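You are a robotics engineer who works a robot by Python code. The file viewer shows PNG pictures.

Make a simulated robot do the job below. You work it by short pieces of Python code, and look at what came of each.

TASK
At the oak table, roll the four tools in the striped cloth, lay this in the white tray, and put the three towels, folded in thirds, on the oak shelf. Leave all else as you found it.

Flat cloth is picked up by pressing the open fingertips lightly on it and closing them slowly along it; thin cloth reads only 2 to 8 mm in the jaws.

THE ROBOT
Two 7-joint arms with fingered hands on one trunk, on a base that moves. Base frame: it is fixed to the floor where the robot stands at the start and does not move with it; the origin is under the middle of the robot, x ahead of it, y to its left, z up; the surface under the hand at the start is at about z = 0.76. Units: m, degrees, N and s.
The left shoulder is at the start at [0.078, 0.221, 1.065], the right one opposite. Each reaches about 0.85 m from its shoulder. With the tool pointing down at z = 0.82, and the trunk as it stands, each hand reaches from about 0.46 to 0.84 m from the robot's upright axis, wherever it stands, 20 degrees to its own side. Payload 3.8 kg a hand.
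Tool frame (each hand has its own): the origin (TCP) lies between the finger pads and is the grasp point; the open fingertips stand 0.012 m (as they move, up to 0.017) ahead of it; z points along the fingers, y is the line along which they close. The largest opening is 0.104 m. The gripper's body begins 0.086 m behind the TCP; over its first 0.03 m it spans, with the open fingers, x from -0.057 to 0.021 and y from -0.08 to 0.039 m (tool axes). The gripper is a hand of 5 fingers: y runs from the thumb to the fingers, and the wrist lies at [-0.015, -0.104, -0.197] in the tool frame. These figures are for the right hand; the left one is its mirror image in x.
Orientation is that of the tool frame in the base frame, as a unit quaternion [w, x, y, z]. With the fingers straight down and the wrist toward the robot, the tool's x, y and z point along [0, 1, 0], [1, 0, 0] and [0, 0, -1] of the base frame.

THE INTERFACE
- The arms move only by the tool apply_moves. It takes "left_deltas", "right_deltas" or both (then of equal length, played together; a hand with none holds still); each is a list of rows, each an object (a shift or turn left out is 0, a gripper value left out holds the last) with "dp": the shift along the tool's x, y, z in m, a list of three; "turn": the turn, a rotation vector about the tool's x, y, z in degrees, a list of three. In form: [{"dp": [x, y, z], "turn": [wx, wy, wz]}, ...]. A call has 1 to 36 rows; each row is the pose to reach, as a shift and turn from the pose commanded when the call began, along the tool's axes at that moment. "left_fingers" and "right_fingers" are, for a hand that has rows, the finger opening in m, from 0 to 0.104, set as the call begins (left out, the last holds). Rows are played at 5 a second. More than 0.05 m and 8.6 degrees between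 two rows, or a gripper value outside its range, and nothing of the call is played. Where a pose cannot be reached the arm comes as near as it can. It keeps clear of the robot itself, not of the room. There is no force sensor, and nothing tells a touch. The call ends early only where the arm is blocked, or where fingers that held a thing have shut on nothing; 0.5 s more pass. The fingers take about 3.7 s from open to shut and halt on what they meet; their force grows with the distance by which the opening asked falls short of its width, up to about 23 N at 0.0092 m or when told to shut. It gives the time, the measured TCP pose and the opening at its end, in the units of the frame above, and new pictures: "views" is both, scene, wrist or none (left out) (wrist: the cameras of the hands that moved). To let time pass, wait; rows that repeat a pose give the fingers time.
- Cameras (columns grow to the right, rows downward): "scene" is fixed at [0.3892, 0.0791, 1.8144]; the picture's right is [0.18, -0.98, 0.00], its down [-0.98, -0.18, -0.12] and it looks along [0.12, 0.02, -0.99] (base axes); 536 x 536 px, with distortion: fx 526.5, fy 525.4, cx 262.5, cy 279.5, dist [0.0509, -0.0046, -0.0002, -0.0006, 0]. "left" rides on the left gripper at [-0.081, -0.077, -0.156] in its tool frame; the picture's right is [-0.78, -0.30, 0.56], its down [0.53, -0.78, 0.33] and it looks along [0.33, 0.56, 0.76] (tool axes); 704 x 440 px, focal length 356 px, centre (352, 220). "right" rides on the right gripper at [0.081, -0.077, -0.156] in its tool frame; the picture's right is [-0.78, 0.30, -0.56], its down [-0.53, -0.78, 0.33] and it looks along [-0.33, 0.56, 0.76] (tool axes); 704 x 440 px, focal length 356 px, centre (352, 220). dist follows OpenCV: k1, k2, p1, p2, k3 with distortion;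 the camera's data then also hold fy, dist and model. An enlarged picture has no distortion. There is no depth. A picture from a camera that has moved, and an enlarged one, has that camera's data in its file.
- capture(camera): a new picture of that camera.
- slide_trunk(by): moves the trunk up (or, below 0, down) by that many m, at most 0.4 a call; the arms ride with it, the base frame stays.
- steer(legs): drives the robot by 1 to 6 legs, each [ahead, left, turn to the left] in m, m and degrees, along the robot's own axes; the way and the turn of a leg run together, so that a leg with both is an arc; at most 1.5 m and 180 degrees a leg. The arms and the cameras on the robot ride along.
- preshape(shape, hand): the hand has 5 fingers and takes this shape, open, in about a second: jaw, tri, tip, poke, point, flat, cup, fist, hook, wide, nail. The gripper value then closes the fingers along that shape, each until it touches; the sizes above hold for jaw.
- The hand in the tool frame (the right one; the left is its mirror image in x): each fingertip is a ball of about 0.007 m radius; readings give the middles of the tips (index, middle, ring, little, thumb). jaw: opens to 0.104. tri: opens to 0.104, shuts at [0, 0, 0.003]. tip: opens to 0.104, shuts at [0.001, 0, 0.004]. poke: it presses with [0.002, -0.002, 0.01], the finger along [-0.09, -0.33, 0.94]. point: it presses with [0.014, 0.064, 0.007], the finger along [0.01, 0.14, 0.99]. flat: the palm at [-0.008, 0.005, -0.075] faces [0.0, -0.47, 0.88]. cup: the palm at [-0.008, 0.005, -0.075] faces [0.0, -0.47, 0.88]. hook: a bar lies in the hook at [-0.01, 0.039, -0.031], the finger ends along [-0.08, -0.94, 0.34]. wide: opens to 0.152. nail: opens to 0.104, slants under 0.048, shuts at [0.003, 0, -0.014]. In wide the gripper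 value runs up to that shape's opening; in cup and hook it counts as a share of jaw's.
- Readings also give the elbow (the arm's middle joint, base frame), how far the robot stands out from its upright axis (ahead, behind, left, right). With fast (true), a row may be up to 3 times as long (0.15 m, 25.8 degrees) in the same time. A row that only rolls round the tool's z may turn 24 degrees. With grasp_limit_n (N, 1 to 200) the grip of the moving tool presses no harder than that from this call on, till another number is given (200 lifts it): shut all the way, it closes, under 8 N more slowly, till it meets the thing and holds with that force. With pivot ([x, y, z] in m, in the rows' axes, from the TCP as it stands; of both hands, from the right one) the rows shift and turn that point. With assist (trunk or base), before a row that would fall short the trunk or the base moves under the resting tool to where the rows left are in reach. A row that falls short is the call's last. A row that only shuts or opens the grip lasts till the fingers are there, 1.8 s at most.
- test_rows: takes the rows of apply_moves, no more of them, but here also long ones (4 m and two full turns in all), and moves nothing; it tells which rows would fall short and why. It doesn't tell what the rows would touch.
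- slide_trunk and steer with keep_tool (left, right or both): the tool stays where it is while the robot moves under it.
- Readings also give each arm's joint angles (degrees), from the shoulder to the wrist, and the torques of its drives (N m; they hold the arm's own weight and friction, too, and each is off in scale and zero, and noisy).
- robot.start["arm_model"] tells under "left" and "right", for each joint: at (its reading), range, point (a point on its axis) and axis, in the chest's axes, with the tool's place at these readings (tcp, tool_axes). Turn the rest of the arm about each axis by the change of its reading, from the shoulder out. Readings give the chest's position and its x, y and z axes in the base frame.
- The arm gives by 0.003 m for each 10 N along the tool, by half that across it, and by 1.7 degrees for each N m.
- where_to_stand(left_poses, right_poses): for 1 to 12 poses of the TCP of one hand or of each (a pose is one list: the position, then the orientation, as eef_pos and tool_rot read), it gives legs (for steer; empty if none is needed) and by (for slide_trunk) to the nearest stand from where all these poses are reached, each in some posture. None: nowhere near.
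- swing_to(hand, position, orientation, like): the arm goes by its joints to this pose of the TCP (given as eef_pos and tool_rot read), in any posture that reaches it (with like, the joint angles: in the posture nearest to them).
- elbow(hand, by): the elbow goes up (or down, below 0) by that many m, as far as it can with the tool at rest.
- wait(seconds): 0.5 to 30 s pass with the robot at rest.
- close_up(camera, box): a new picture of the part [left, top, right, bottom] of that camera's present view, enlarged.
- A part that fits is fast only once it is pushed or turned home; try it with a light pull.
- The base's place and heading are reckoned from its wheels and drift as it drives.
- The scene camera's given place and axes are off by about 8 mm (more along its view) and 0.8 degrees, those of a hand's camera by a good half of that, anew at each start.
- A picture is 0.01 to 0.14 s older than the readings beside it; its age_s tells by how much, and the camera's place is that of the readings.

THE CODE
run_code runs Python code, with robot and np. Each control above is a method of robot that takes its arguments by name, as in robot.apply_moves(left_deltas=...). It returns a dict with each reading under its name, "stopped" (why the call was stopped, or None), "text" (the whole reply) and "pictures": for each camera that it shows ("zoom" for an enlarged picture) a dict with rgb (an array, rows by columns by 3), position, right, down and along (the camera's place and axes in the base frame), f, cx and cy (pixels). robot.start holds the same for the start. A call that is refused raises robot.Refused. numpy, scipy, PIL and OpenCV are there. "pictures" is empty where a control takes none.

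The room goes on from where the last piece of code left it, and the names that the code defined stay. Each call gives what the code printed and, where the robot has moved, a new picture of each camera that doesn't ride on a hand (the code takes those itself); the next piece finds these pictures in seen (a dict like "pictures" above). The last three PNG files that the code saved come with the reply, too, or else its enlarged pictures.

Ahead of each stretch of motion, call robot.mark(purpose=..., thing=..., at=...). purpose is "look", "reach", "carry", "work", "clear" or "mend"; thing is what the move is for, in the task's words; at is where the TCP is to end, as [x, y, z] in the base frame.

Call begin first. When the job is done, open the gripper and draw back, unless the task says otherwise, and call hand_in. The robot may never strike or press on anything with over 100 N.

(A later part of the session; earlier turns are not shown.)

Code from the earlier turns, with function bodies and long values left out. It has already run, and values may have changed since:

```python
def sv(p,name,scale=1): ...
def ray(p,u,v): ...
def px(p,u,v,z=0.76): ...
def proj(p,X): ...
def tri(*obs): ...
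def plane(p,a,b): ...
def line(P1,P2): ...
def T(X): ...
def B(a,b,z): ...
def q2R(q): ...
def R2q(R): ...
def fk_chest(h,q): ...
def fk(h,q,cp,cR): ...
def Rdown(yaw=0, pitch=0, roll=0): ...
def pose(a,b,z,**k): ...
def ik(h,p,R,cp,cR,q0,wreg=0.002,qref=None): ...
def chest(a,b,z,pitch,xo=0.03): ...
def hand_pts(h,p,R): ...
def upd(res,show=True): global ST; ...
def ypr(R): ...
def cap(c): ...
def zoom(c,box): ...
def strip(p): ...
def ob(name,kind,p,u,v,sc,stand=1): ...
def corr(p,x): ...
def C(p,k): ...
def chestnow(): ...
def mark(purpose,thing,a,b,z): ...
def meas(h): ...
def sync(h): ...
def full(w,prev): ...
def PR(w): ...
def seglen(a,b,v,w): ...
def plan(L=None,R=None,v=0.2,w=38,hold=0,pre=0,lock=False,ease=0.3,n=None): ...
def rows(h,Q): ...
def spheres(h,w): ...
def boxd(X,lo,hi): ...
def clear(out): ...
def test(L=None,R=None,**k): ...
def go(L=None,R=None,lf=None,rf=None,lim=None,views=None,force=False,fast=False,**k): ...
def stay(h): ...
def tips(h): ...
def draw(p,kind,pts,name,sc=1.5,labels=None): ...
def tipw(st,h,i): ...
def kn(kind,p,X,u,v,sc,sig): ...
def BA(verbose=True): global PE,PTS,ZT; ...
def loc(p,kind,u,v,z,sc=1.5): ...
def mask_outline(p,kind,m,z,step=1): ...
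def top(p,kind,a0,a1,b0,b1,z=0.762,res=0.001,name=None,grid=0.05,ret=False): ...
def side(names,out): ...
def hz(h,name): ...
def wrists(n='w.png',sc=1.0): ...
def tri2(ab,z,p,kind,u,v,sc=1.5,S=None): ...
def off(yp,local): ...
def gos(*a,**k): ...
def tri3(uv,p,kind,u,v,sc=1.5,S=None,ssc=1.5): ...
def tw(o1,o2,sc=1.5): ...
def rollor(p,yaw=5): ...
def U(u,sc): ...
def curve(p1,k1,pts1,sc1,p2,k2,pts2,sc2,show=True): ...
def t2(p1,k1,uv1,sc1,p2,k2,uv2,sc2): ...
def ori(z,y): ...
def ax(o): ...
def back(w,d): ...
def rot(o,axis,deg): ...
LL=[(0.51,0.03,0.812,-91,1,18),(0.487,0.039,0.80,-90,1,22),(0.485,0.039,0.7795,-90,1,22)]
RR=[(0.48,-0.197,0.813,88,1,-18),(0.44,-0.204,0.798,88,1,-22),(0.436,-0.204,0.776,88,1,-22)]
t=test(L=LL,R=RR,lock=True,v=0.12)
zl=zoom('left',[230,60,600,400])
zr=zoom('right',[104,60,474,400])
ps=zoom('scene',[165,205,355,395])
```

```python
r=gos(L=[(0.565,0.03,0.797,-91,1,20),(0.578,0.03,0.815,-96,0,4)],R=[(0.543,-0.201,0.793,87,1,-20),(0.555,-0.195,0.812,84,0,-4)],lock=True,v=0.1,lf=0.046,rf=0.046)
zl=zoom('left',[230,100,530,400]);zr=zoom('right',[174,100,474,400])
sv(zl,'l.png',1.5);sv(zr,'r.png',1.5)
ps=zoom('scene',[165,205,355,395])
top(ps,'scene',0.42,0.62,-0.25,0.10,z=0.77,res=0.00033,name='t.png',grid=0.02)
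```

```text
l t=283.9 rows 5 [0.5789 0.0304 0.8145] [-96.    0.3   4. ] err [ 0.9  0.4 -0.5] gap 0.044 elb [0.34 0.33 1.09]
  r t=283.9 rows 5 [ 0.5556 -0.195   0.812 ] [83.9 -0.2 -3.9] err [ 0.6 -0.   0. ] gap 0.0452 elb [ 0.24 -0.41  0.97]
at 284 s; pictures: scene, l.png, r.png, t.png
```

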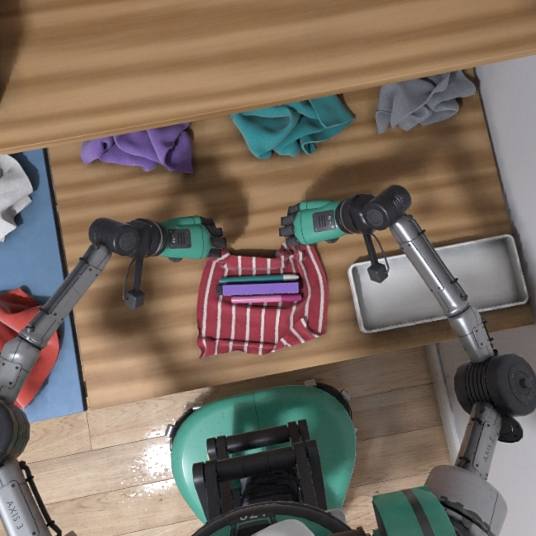

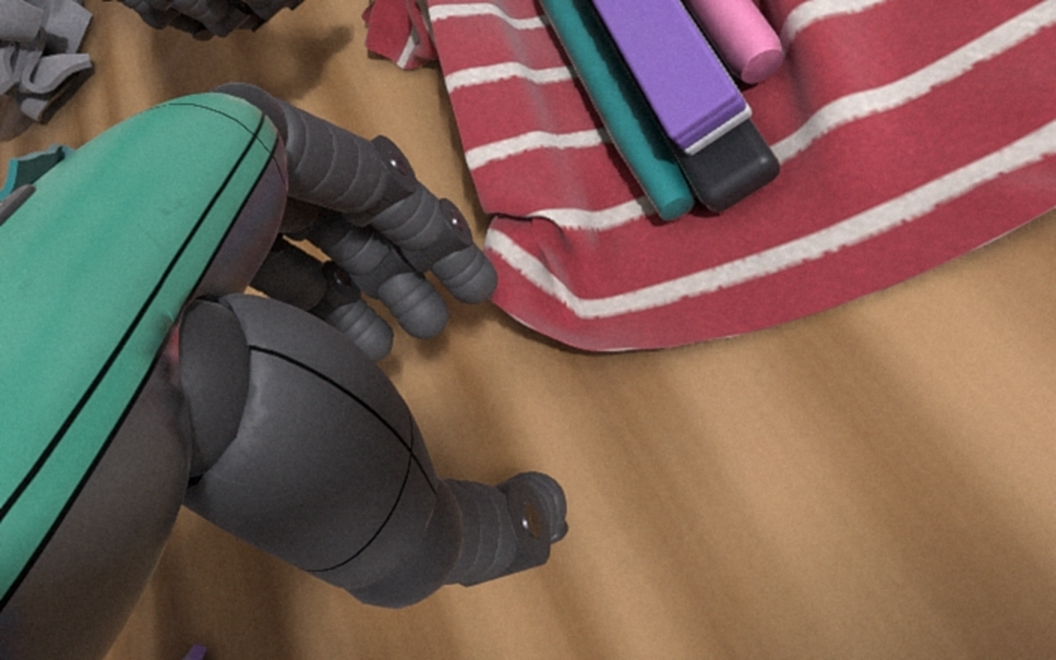

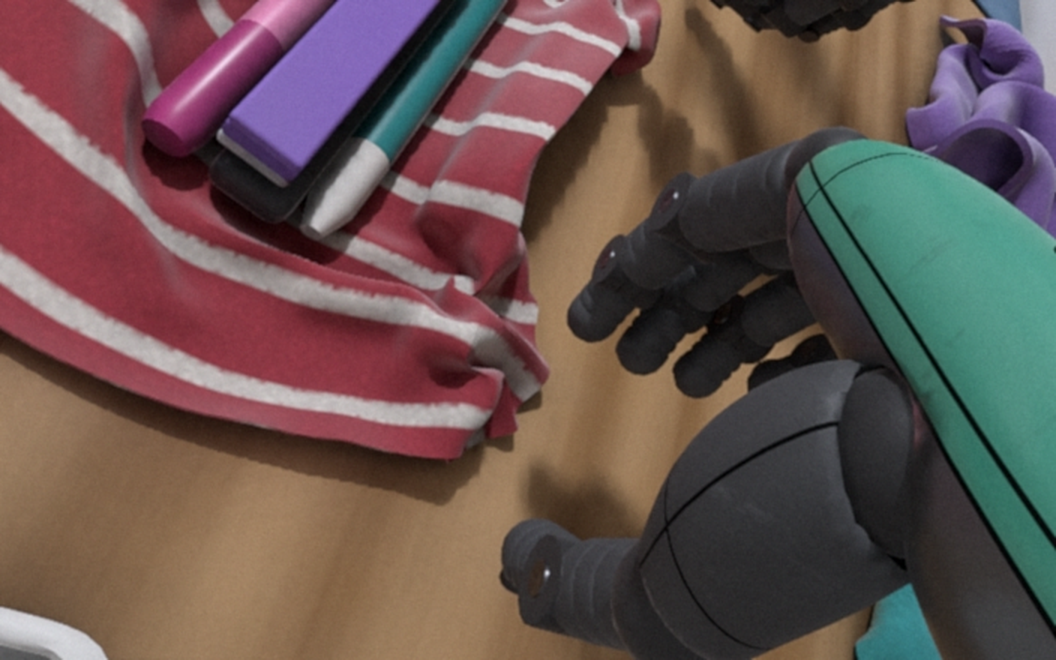

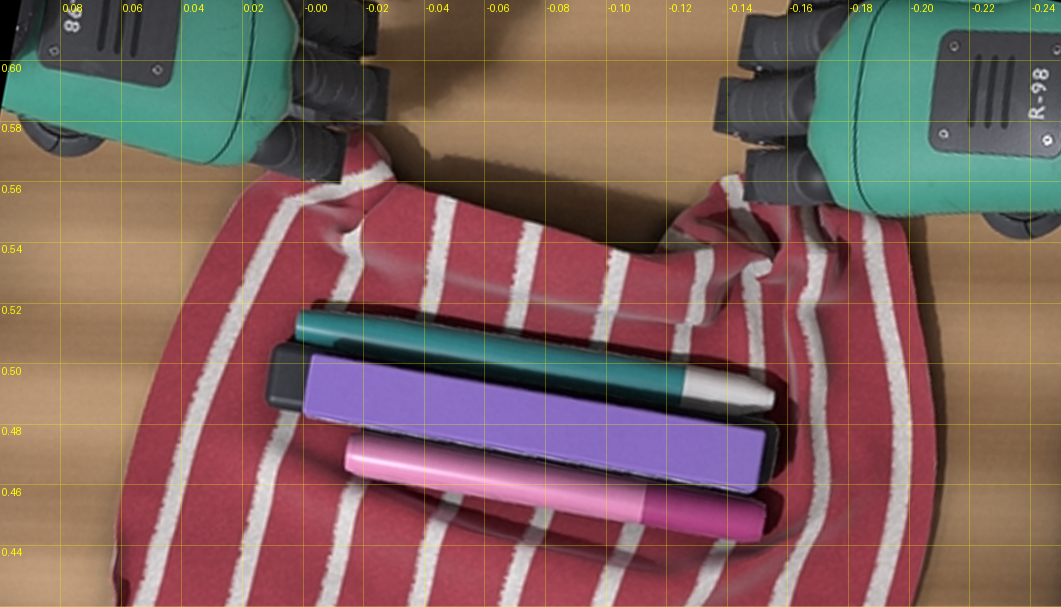

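```python
mark('work','far flap of the striped cloth',0.571,-0.01,0.775)
r=gos(L=[(0.571,0.002,0.795,-98,-0.3,0),(0.571,0.001,0.7735,-98,-0.3,0)],R=[(0.555,-0.176,0.79,84,-0.3,0),(0.555,-0.175,0.7678,84,-0.3,0)],lock=True,v=0.08)
zl=zoom('left',[230,180,500,400]);zr=zoom('right',[204,180,474,400])
sv(zl,'l.png',1.2);sv(zr,'r.png',1.2)
```

```text
l t=285.5 rows 6 [ 0.5715 -0.0001  0.7773] [-97.9   0.3  -0. ] err [ 0.5 -1.1  3.8] gap 0.0444 elb [0.35 0.29 1.07]
  r t=285.5 rows 6 [ 0.5556 -0.175   0.7692] [84.  -0.1  0. ] err [0.6 0.  1.4] gap 0.0452 elb [ 0.25 -0.39  0.96]
at 285 s; pictures: scene, l.png, r.png
```

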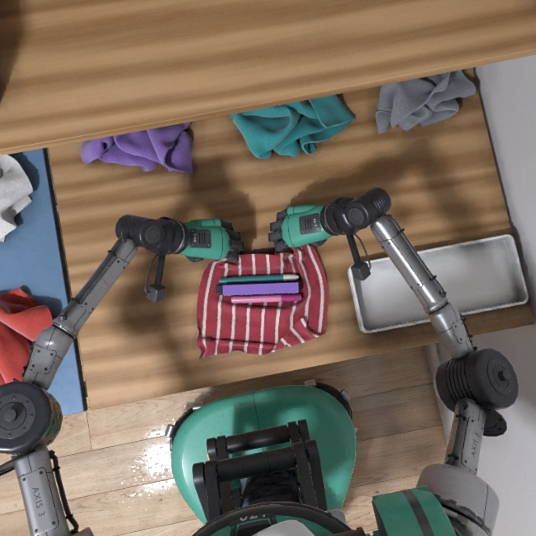

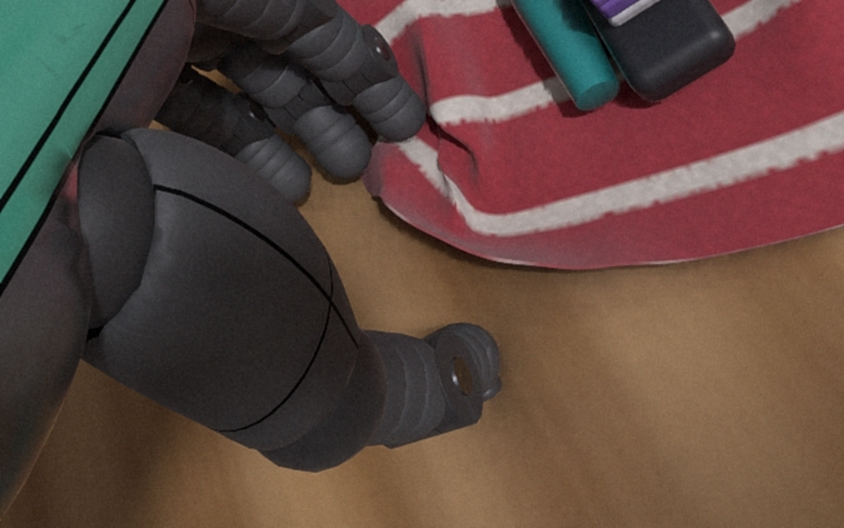

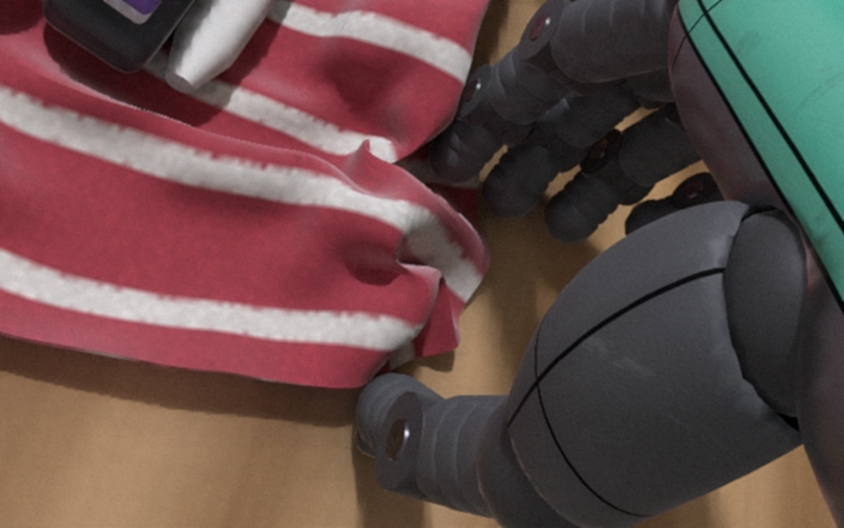

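```python
r=gos(L=[(0.5695,-0.007,0.7738,-98,-2,0)],R=[(0.555,-0.167,0.7675,84,-0.3,0)],lf=0.0,rf=0.0,lim=15,n=9,ease=0,hold=1,lock=True,force=True)
zl=zoom('left',[230,180,500,400]);zr=zoom('right',[204,180,474,400])
sv(zl,'l.png',1.2);sv(zr,'r.png',1.2)
ps=zoom('scene',[165,205,355,395])
top(ps,'scene',0.42,0.62,-0.25,0.10,z=0.77,res=0.00033,name='t.png',grid=0.02)
```

```text
l t=288.2 rows 10 [ 0.5696 -0.0088  0.7779] [-97.8  -1.6  -0. ] err [ 0.1 -1.8  4.1] gap 0.0 elb [0.35 0.28 1.07]
  r t=288.2 rows 10 [ 0.5551 -0.1677  0.7703] [83.9 -0.5 -0.1] err [ 0.1 -0.7  2.8] gap 0.0 elb [ 0.25 -0.38  0.96]
at 289 s; pictures: scene, l.png, r.png, t.png
```

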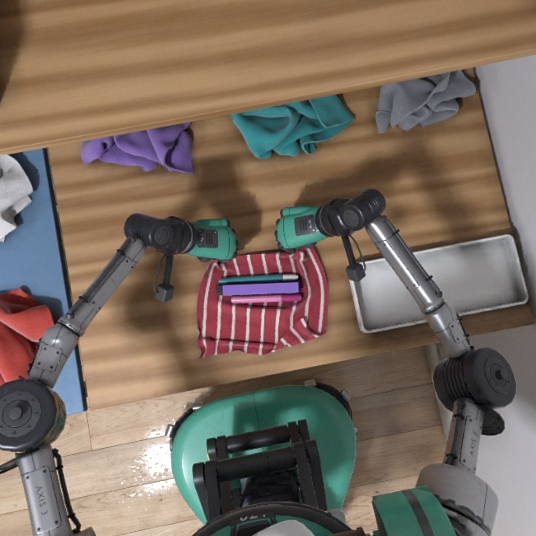

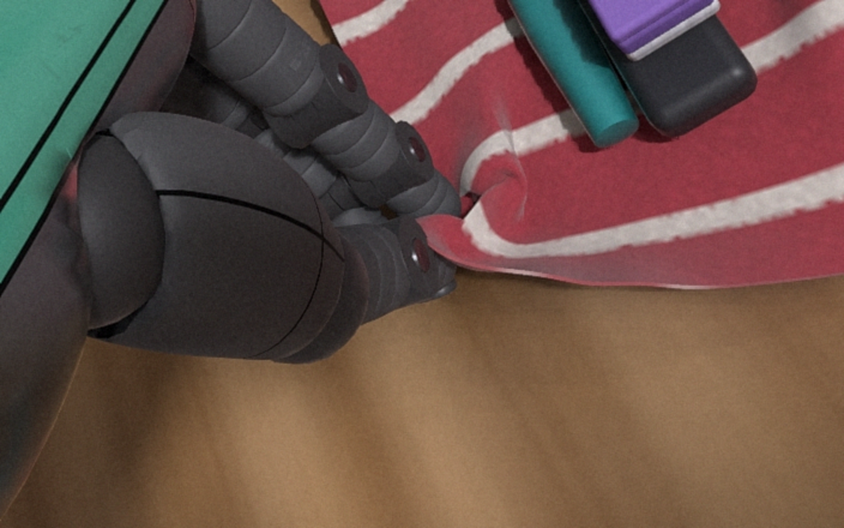

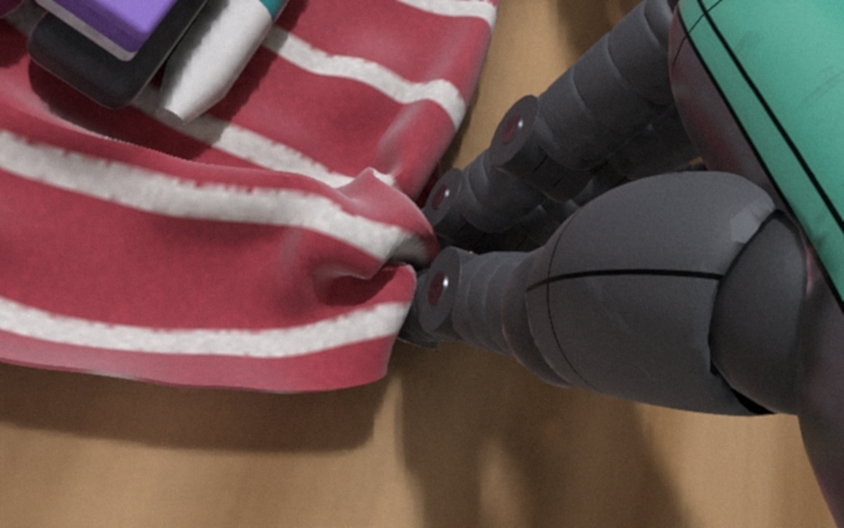

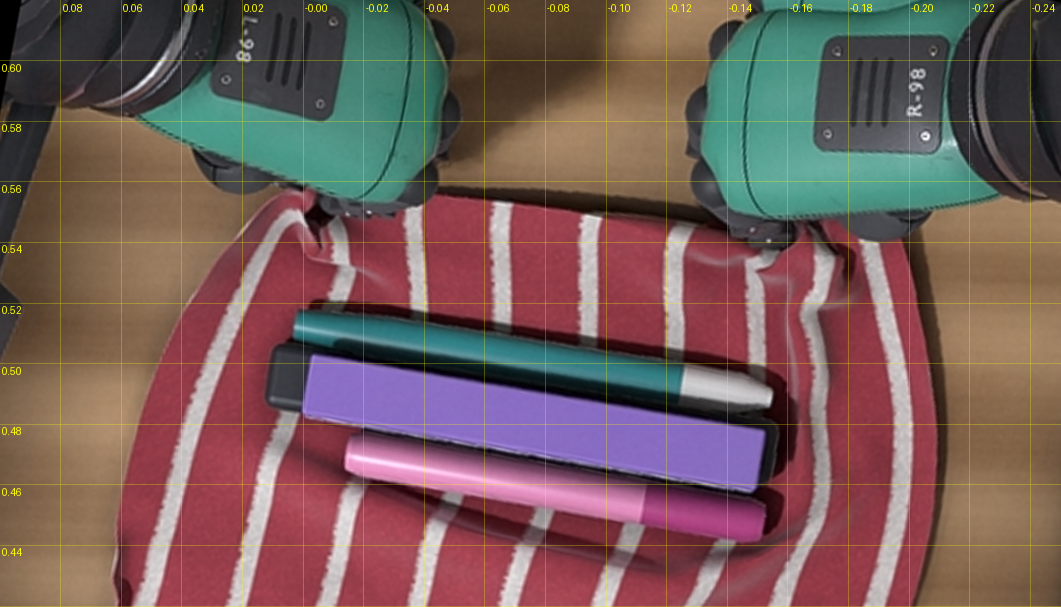

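```python
r=gos(L=[(0.576,-0.007,0.788,-98,-1,0),(0.587,-0.007,0.80,-98,0,2)],R=[(0.561,-0.169,0.783,84,0,0),(0.568,-0.171,0.796,83,0,-2)],lock=True,v=0.05,force=True)
zl=zoom('left',[230,100,530,400]);zr=zoom('right',[174,100,474,400])
sv(zl,'l.png',1.5);sv(zr,'r.png',1.5)
ps=zoom('scene',[165,205,355,395])
top(ps,'scene',0.42,0.62,-0.25,0.10,z=0.78,res=0.00033,name='t.png',grid=0.02)
```

```text
l t=290.5 rows 5 [ 0.5878 -0.0067  0.7994] [-97.8  -0.1   2.1] err [ 0.8  0.3 -0.6] gap 0.0 elb [0.35 0.28 1.07]
  r t=290.5 rows 5 [ 0.5688 -0.1712  0.7961] [82.9 -0.1 -1.9] err [ 0.8 -0.2  0.1] gap 0.0 elb [ 0.26 -0.39  0.97]
at 291 s; pictures: scene, l.png, r.png, t.png
```

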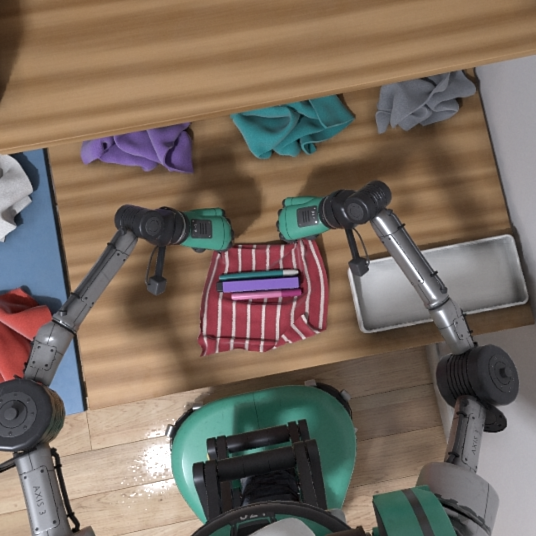

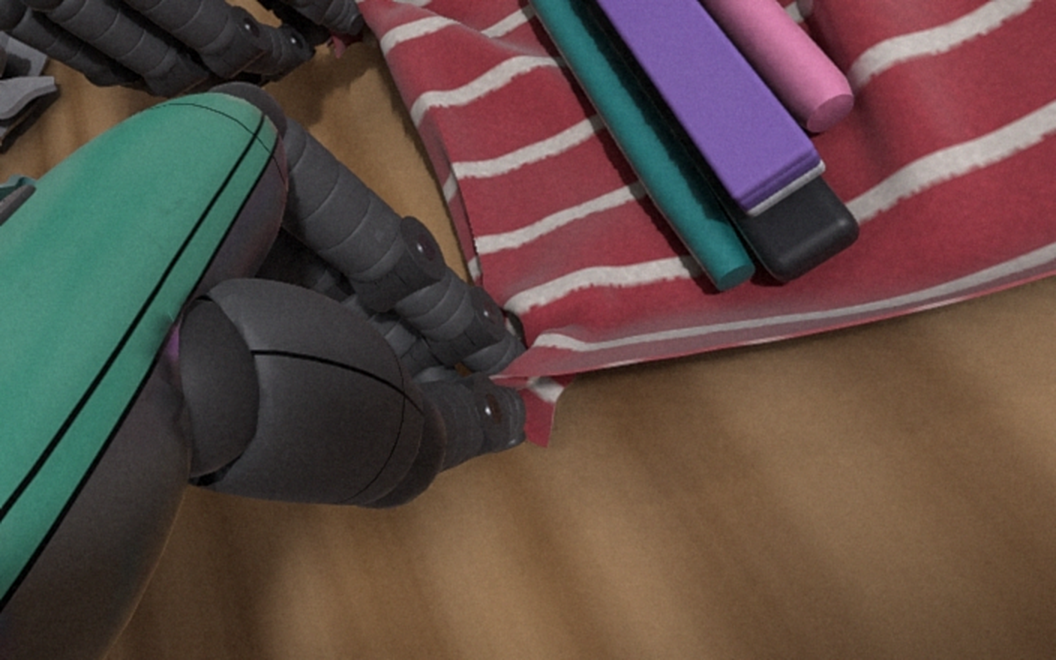

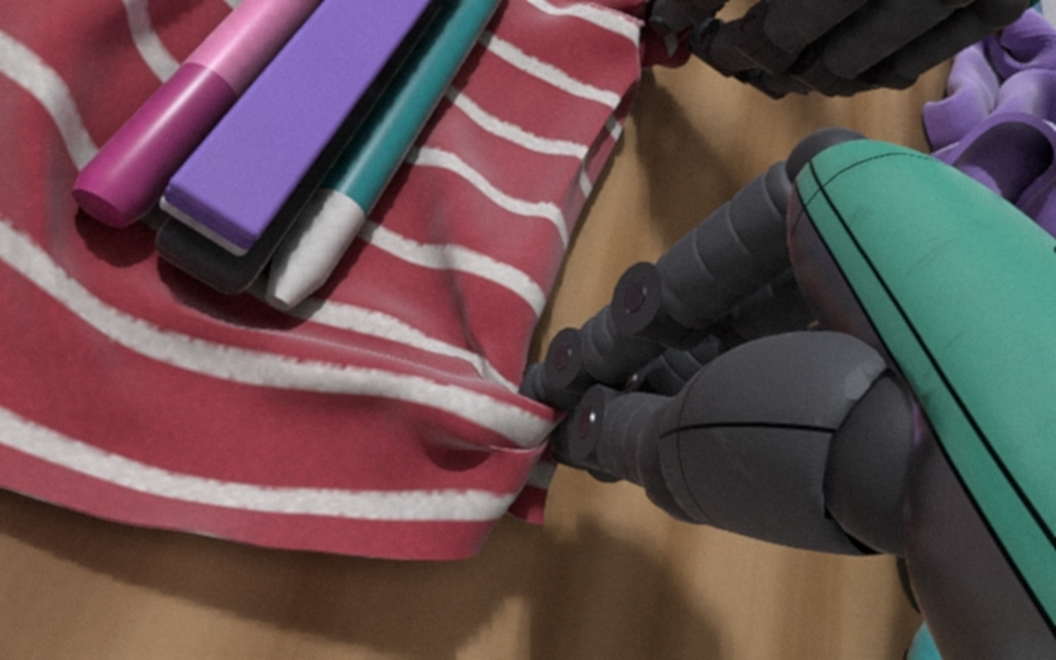

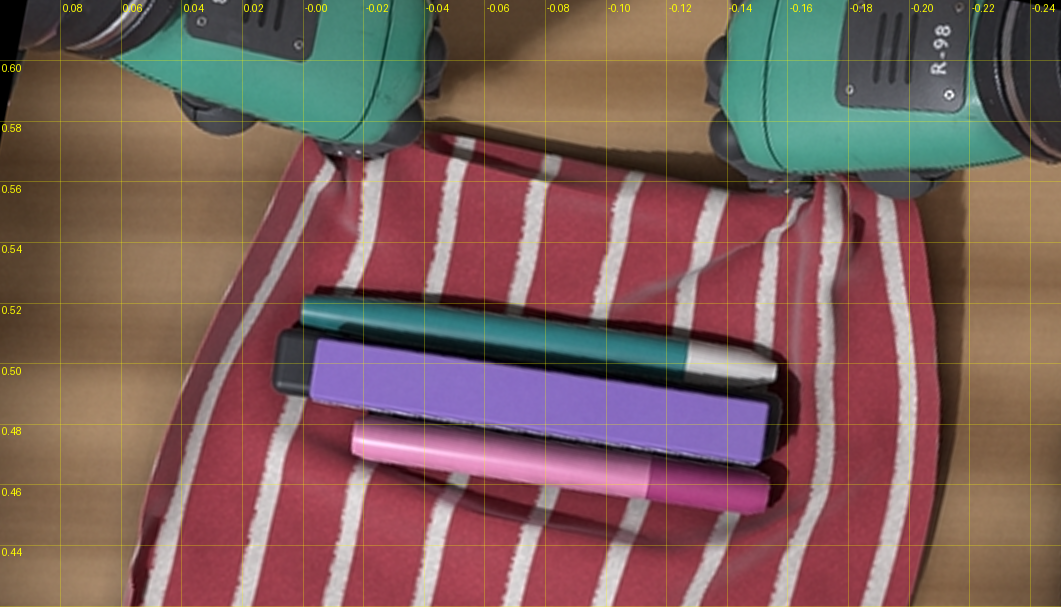

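```python
LL=[(0.558,-0.004,0.822,-98,0,14),(0.528,0.0,0.83,-98,0,25),(0.499,0.003,0.824,-98,0,33),(0.478,0.005,0.811,-98,0,38),(0.460,0.006,0.792,-98,0,40)]
RR=[(0.535,-0.168,0.826,82,0,-14),(0.499,-0.165,0.834,82,0,-25),(0.466,-0.163,0.827,82,0,-33),(0.444,-0.161,0.811,82,0,-38),(0.431,-0.16,0.785,82,0,-40)]
t=test(L=LL,R=RR,lock=True,v=0.07)
if 'every row' in t['text']:
    r=gos(L=LL,R=RR,lock=True,v=0.07,force=True)
zl=zoom('left',[230,100,560,400]);zr=zoom('right',[144,100,474,400])
sv(zl,'l.png',1.5);sv(zr,'r.png',1.5)
ps=zoom('scene',[165,205,355,395])
top(ps,'scene',0.33,0.57,-0.25,0.10,z=0.78,res=0.00033,name='t.png',grid=0.02)
```

```text
14 rows {'shelf': 0.076, 'wall': 0.272, 'hands': 0.005}
every row is in reach
left fingertips at the last pose, as now bent (base frame): [[0.426, 0.168, 0.785], [0.438, 0.175, 0.796], [0.448, 0.177, 0.81], [0.451, 0.176, 0.83], [0.429, 0.18, 0.79]]
right fingertips at the last pose, as now bent (base frame): [[0.454, 0.01, 0.774], [0.471, 0.009, 0.789], [0.481, 0.011, 0.803], [0.484, 0.015, 0.822], [0.463, 0.008, 0.783]]
  l t=293.8 rows 14 [0.4601 0.0061 0.7919] [-97.5   0.5  40. ] err [ 0.1  0.1 -0.1] gap 0.0 elb [0.27 0.42 1.06]
  r t=293.8 rows 14 [ 0.4312 -0.16    0.7862] [ 82.1   0.2 -40.1] err [0.2 0.  1.2] gap 0.0 elb [ 0.1  -0.5   1.01]
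at 294 s; pictures: scene, l.png, r.png, t.png
```

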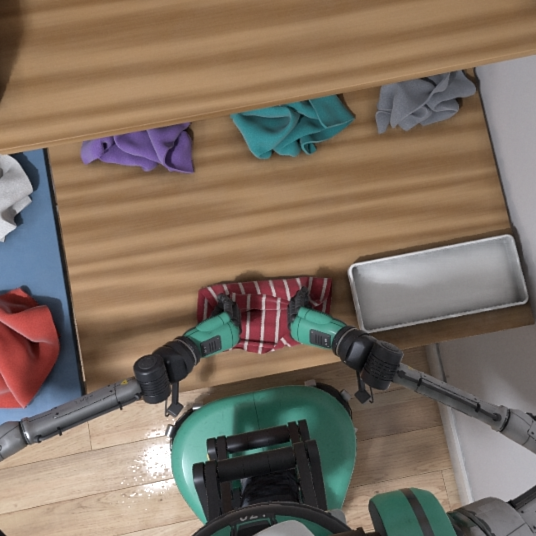

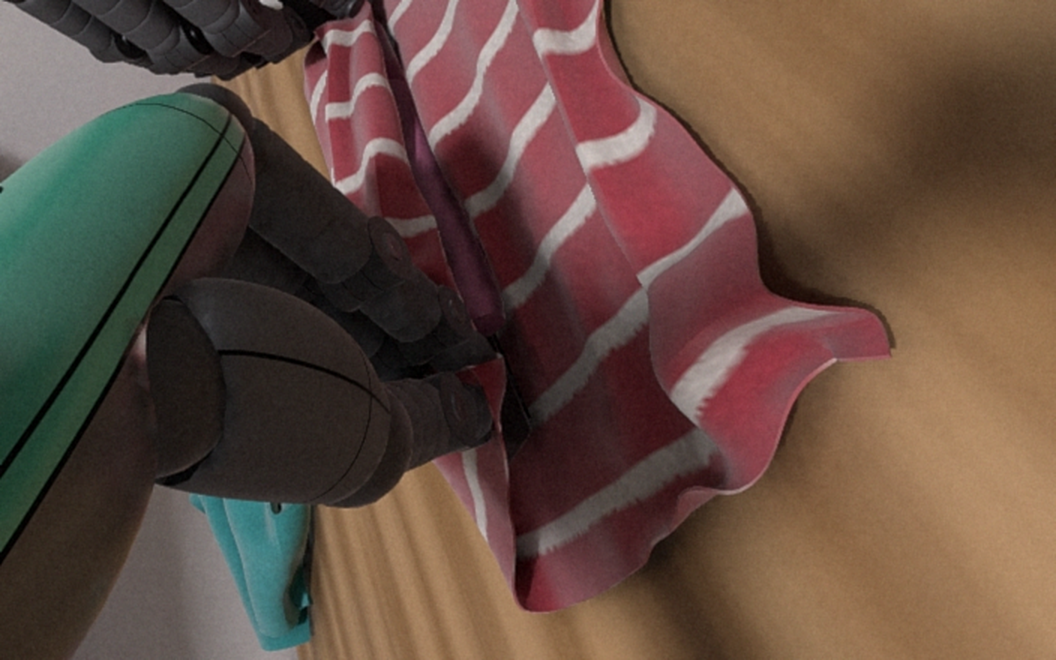

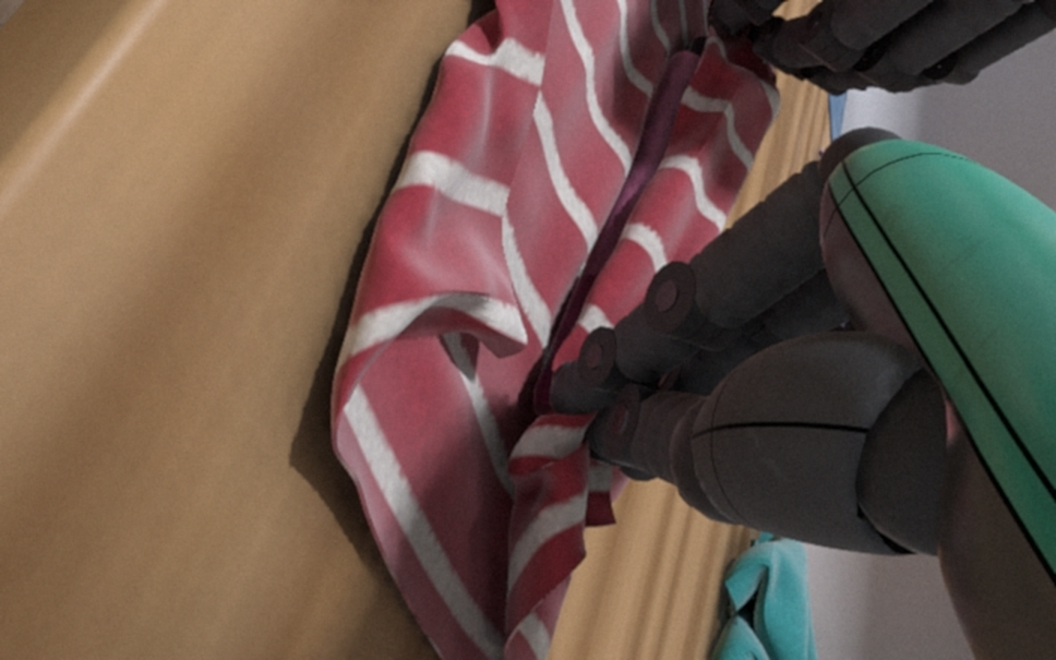

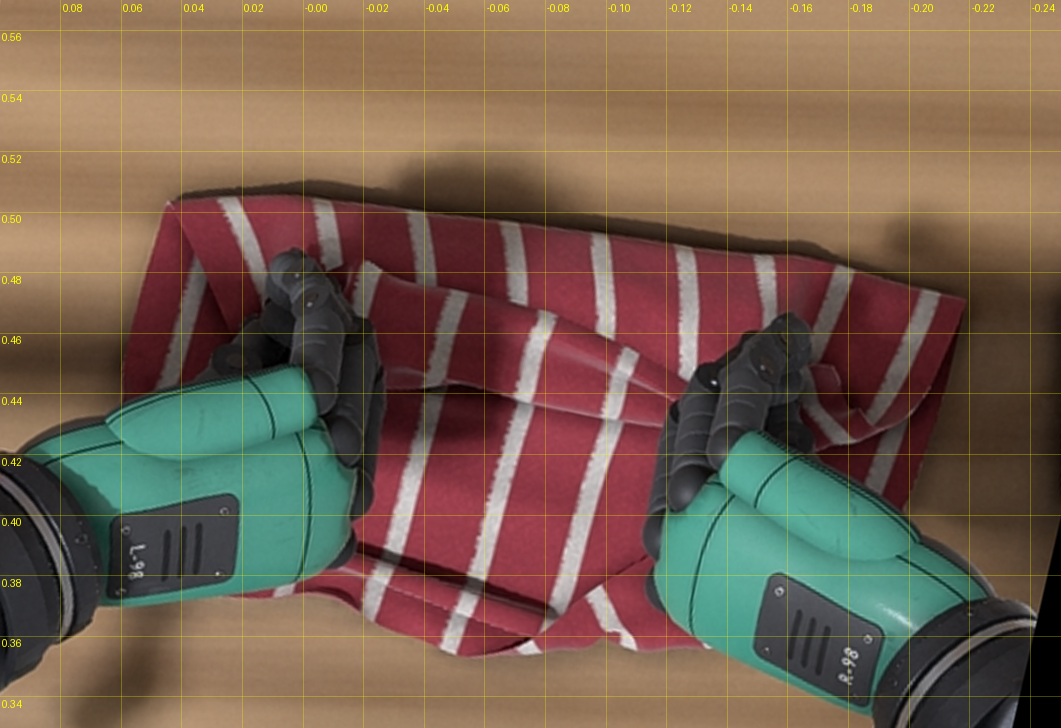

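```python
r=gos(L=[(0.458,0.006,0.796,-98,1,40)],lf=0.04,n=4,ease=0,force=True)
r=gos(L=[(0.455,0.004,0.815,-98,2,39),(0.472,-0.006,0.832,-98,3,37),(0.502,-0.014,0.826,-98,3,36),(0.505,-0.016,0.808,-98,3,36)],v=0.1,force=True)
print(tips('left').round(4))
zl=zoom('left',[230,100,560,400]);zr=zoom('right',[244,70,474,270])
sv(zl,'l.png',1.5);sv(zr,'r.png',1.5)
ps=zoom('scene',[165,205,355,395])
top(ps,'scene',0.33,0.57,-0.25,0.10,z=0.78,res=0.00033,name='t.png',grid=0.02)
```

```text
l t=294.8 rows 4 [0.4586 0.0057 0.7957] [-97.7   1.1  40. ] err [ 0.6 -0.3 -0.3] gap 0.04 elb [0.27 0.42 1.07]
  l t=296.6 rows 7 [ 0.5055 -0.0161  0.8075] [-98.1   2.8  35.9] err [ 0.5 -0.1 -0.5] gap 0.04 elb [0.31 0.39 1.11]
[[ 0.4981 -0.0429  0.8014]
 [ 0.5109 -0.0456  0.8126]
 [ 0.5231 -0.0469  0.8243]
 [ 0.5283 -0.0488  0.844 ]
 [ 0.512   0.0109  0.8037]]
at 297 s; pictures: scene, l.png, r.png, t.png
```

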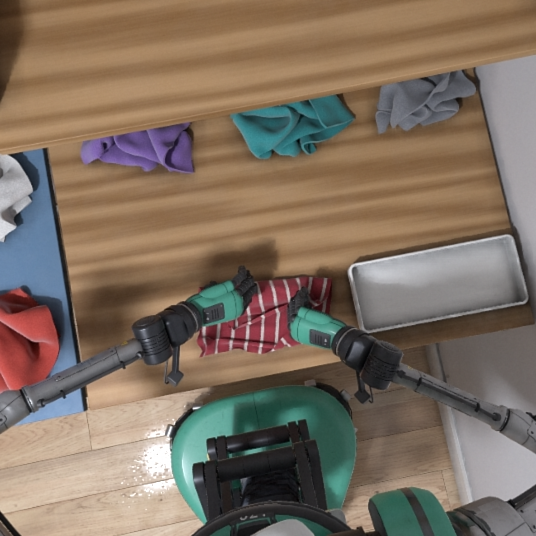

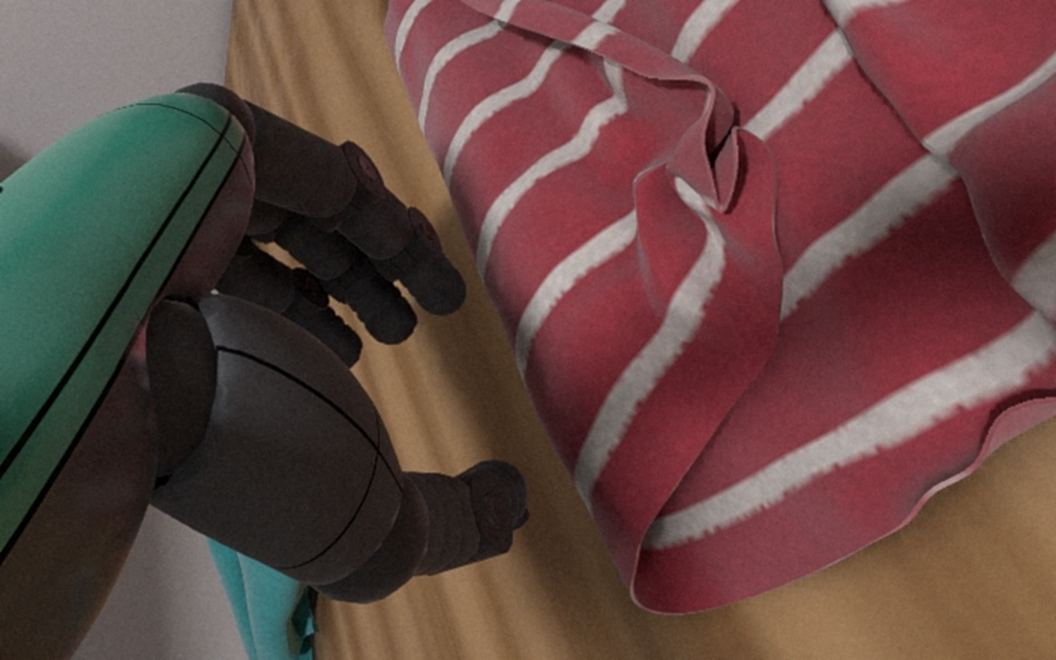

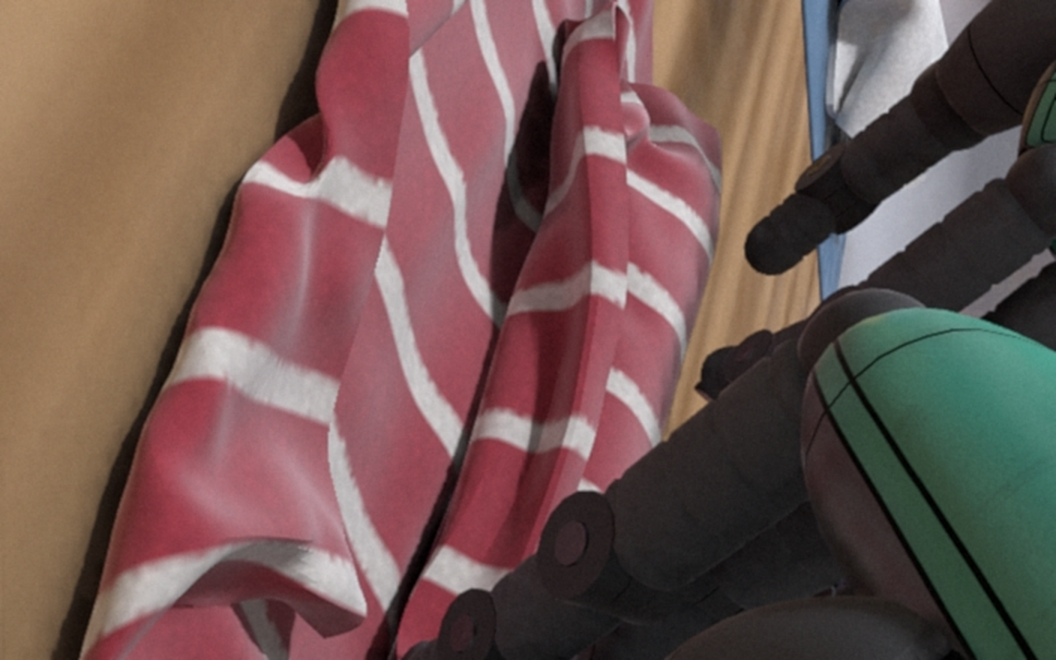

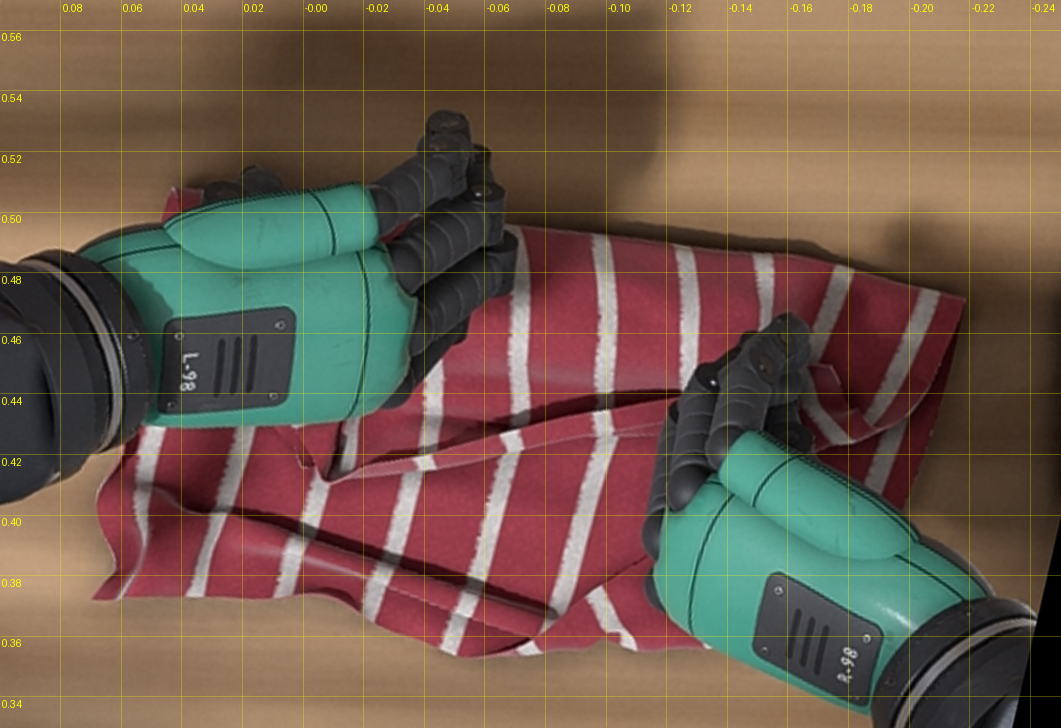

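```python
r=gos(L=[(0.49,-0.006,0.816,-98,3,36),(0.478,0.002,0.812,-98,3,36),(0.477,0.002,0.8035,-98,3,36)],v=0.06,force=True)
print(tips('left').round(4))
zl=zoom('left',[230,100,560,400]);zr=zoom('right',[244,70,474,270])
sv(zl,'l.png',1.5);sv(zr,'r.png',1.5)
```

```text
l t=298.2 rows 6 [0.4773 0.002  0.8031] [-98.1   2.8  35.8] err [ 0.3  0.  -0.4] gap 0.04 elb [0.29 0.41 1.1 ]
[[ 0.47   -0.0248  0.797 ]
 [ 0.4828 -0.0275  0.8081]
 [ 0.495  -0.0288  0.8198]
 [ 0.5002 -0.0307  0.8396]
 [ 0.4838  0.029   0.7994]]
at 298 s; pictures: scene, l.png, r.png
```

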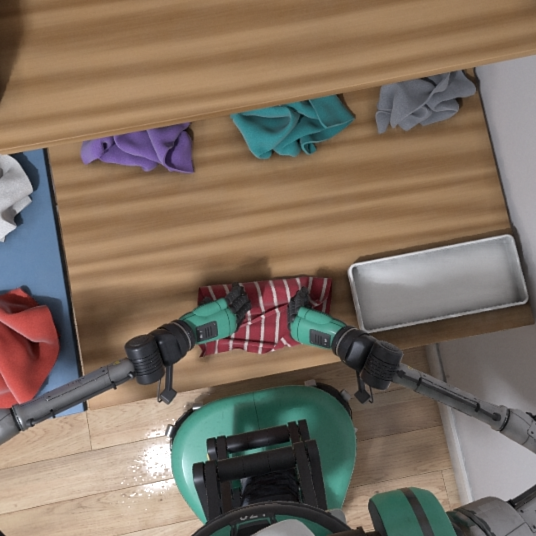

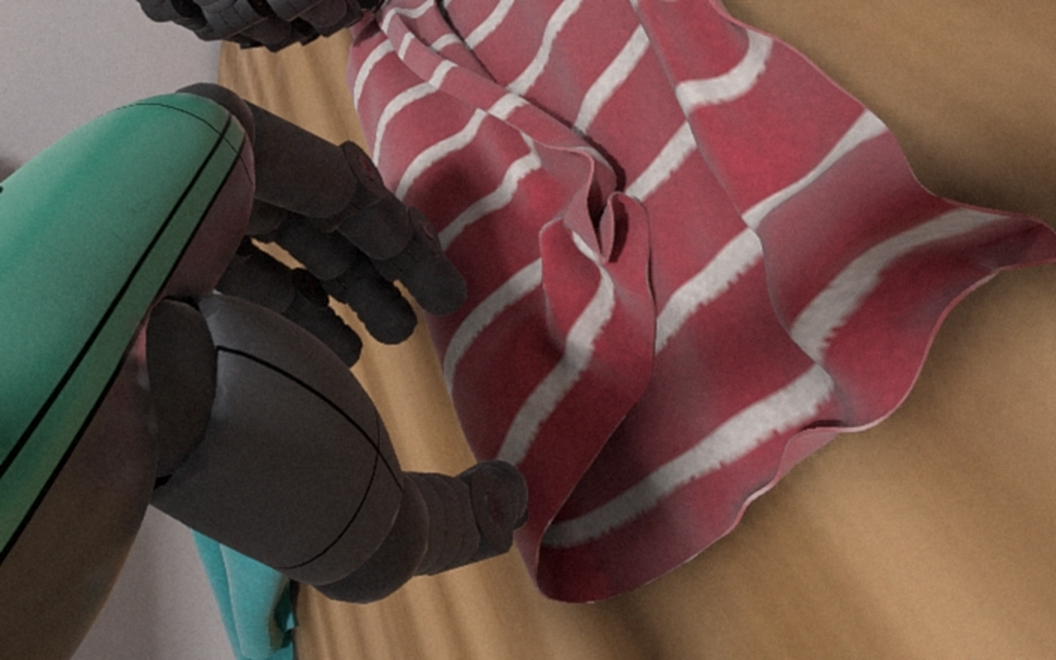

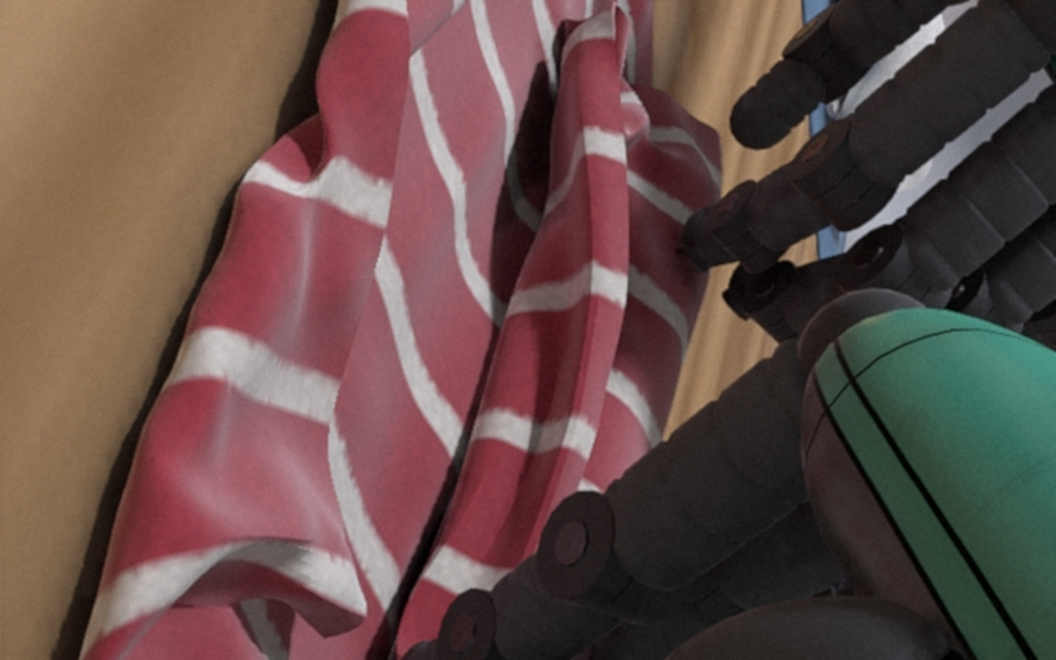

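```python
r=gos(L=[(0.479,0.002,0.8005,-98,3,36),(0.492,0.0,0.8005,-98,3,36)],v=0.03,force=True)
print(tips('left').round(4))
zl=zoom('left',[230,100,560,400]);zr=zoom('right',[244,70,474,270])
sv(zl,'l.png',1.5);sv(zr,'r.png',1.5)
```

```text
l t=299.6 rows 5 [ 0.4908 -0.0003  0.8028] [-97.9   3.2  36. ] err [-1.2 -0.3  2.3] gap 0.04 elb [0.29 0.4  1.11]
[[ 0.4834 -0.0271  0.7969]
 [ 0.4962 -0.0298  0.808 ]
 [ 0.5084 -0.031   0.8198]
 [ 0.5135 -0.0328  0.8395]
 [ 0.4973  0.0266  0.7989]]
at 300 s; pictures: scene, l.png, r.png
```

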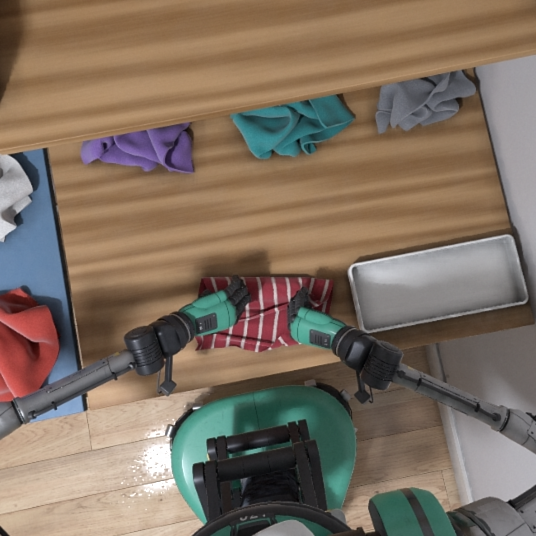

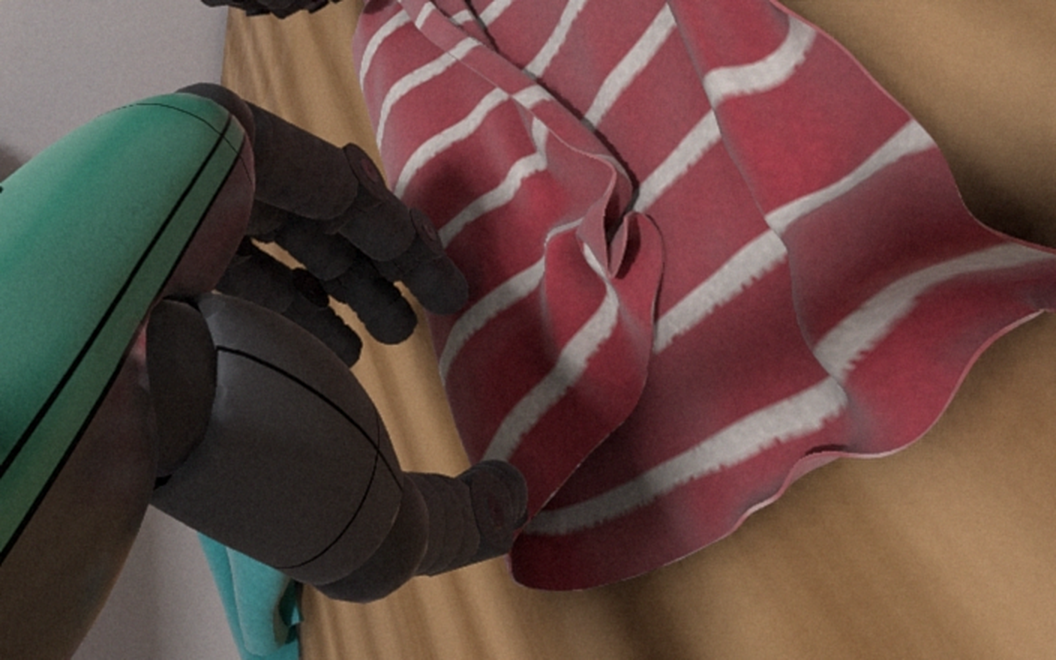

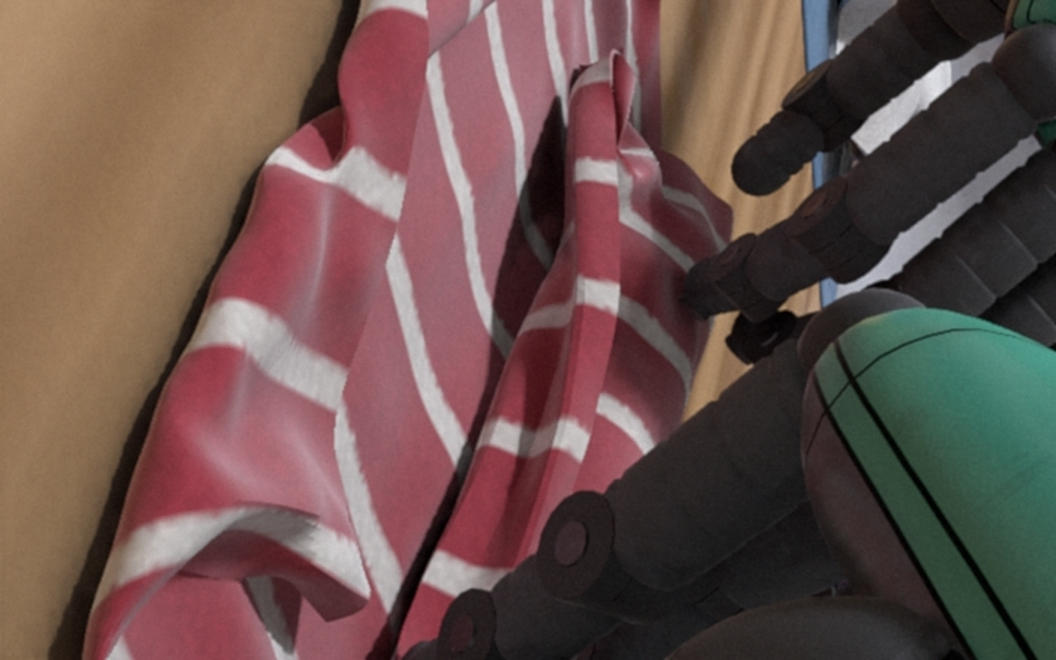

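```python
r=gos(R=[(0.429,-0.165,0.789,82,1,-40)],rf=0.04,n=4,ease=0,force=True)
r=gos(R=[(0.426,-0.168,0.808,81,2,-39),(0.452,-0.172,0.818,80,3,-36)],v=0.1,force=True)
zl=zoom('left',[230,20,560,320]);zr=zoom('right',[144,100,474,400])
sv(zl,'l.png',1.5);sv(zr,'r.png',1.5)
ps=zoom('scene',[165,205,355,395])
top(ps,'scene',0.33,0.57,-0.25,0.10,z=0.78,res=0.00033,name='t.png',grid=0.02)
```

```text
r t=301.2 rows 4 [ 0.4295 -0.1645  0.789 ] [ 82.1   0.7 -40. ] err [0.5 0.5 0. ] gap 0.0416 elb [ 0.09 -0.5   1.02]
  r t=302.4 rows 4 [ 0.4529 -0.1715  0.8177] [ 80.    3.1 -35.9] err [ 0.9  0.5 -0.3] gap 0.0416 elb [ 0.11 -0.5   1.03]
at 302 s; pictures: scene, l.png, r.png, t.png
```

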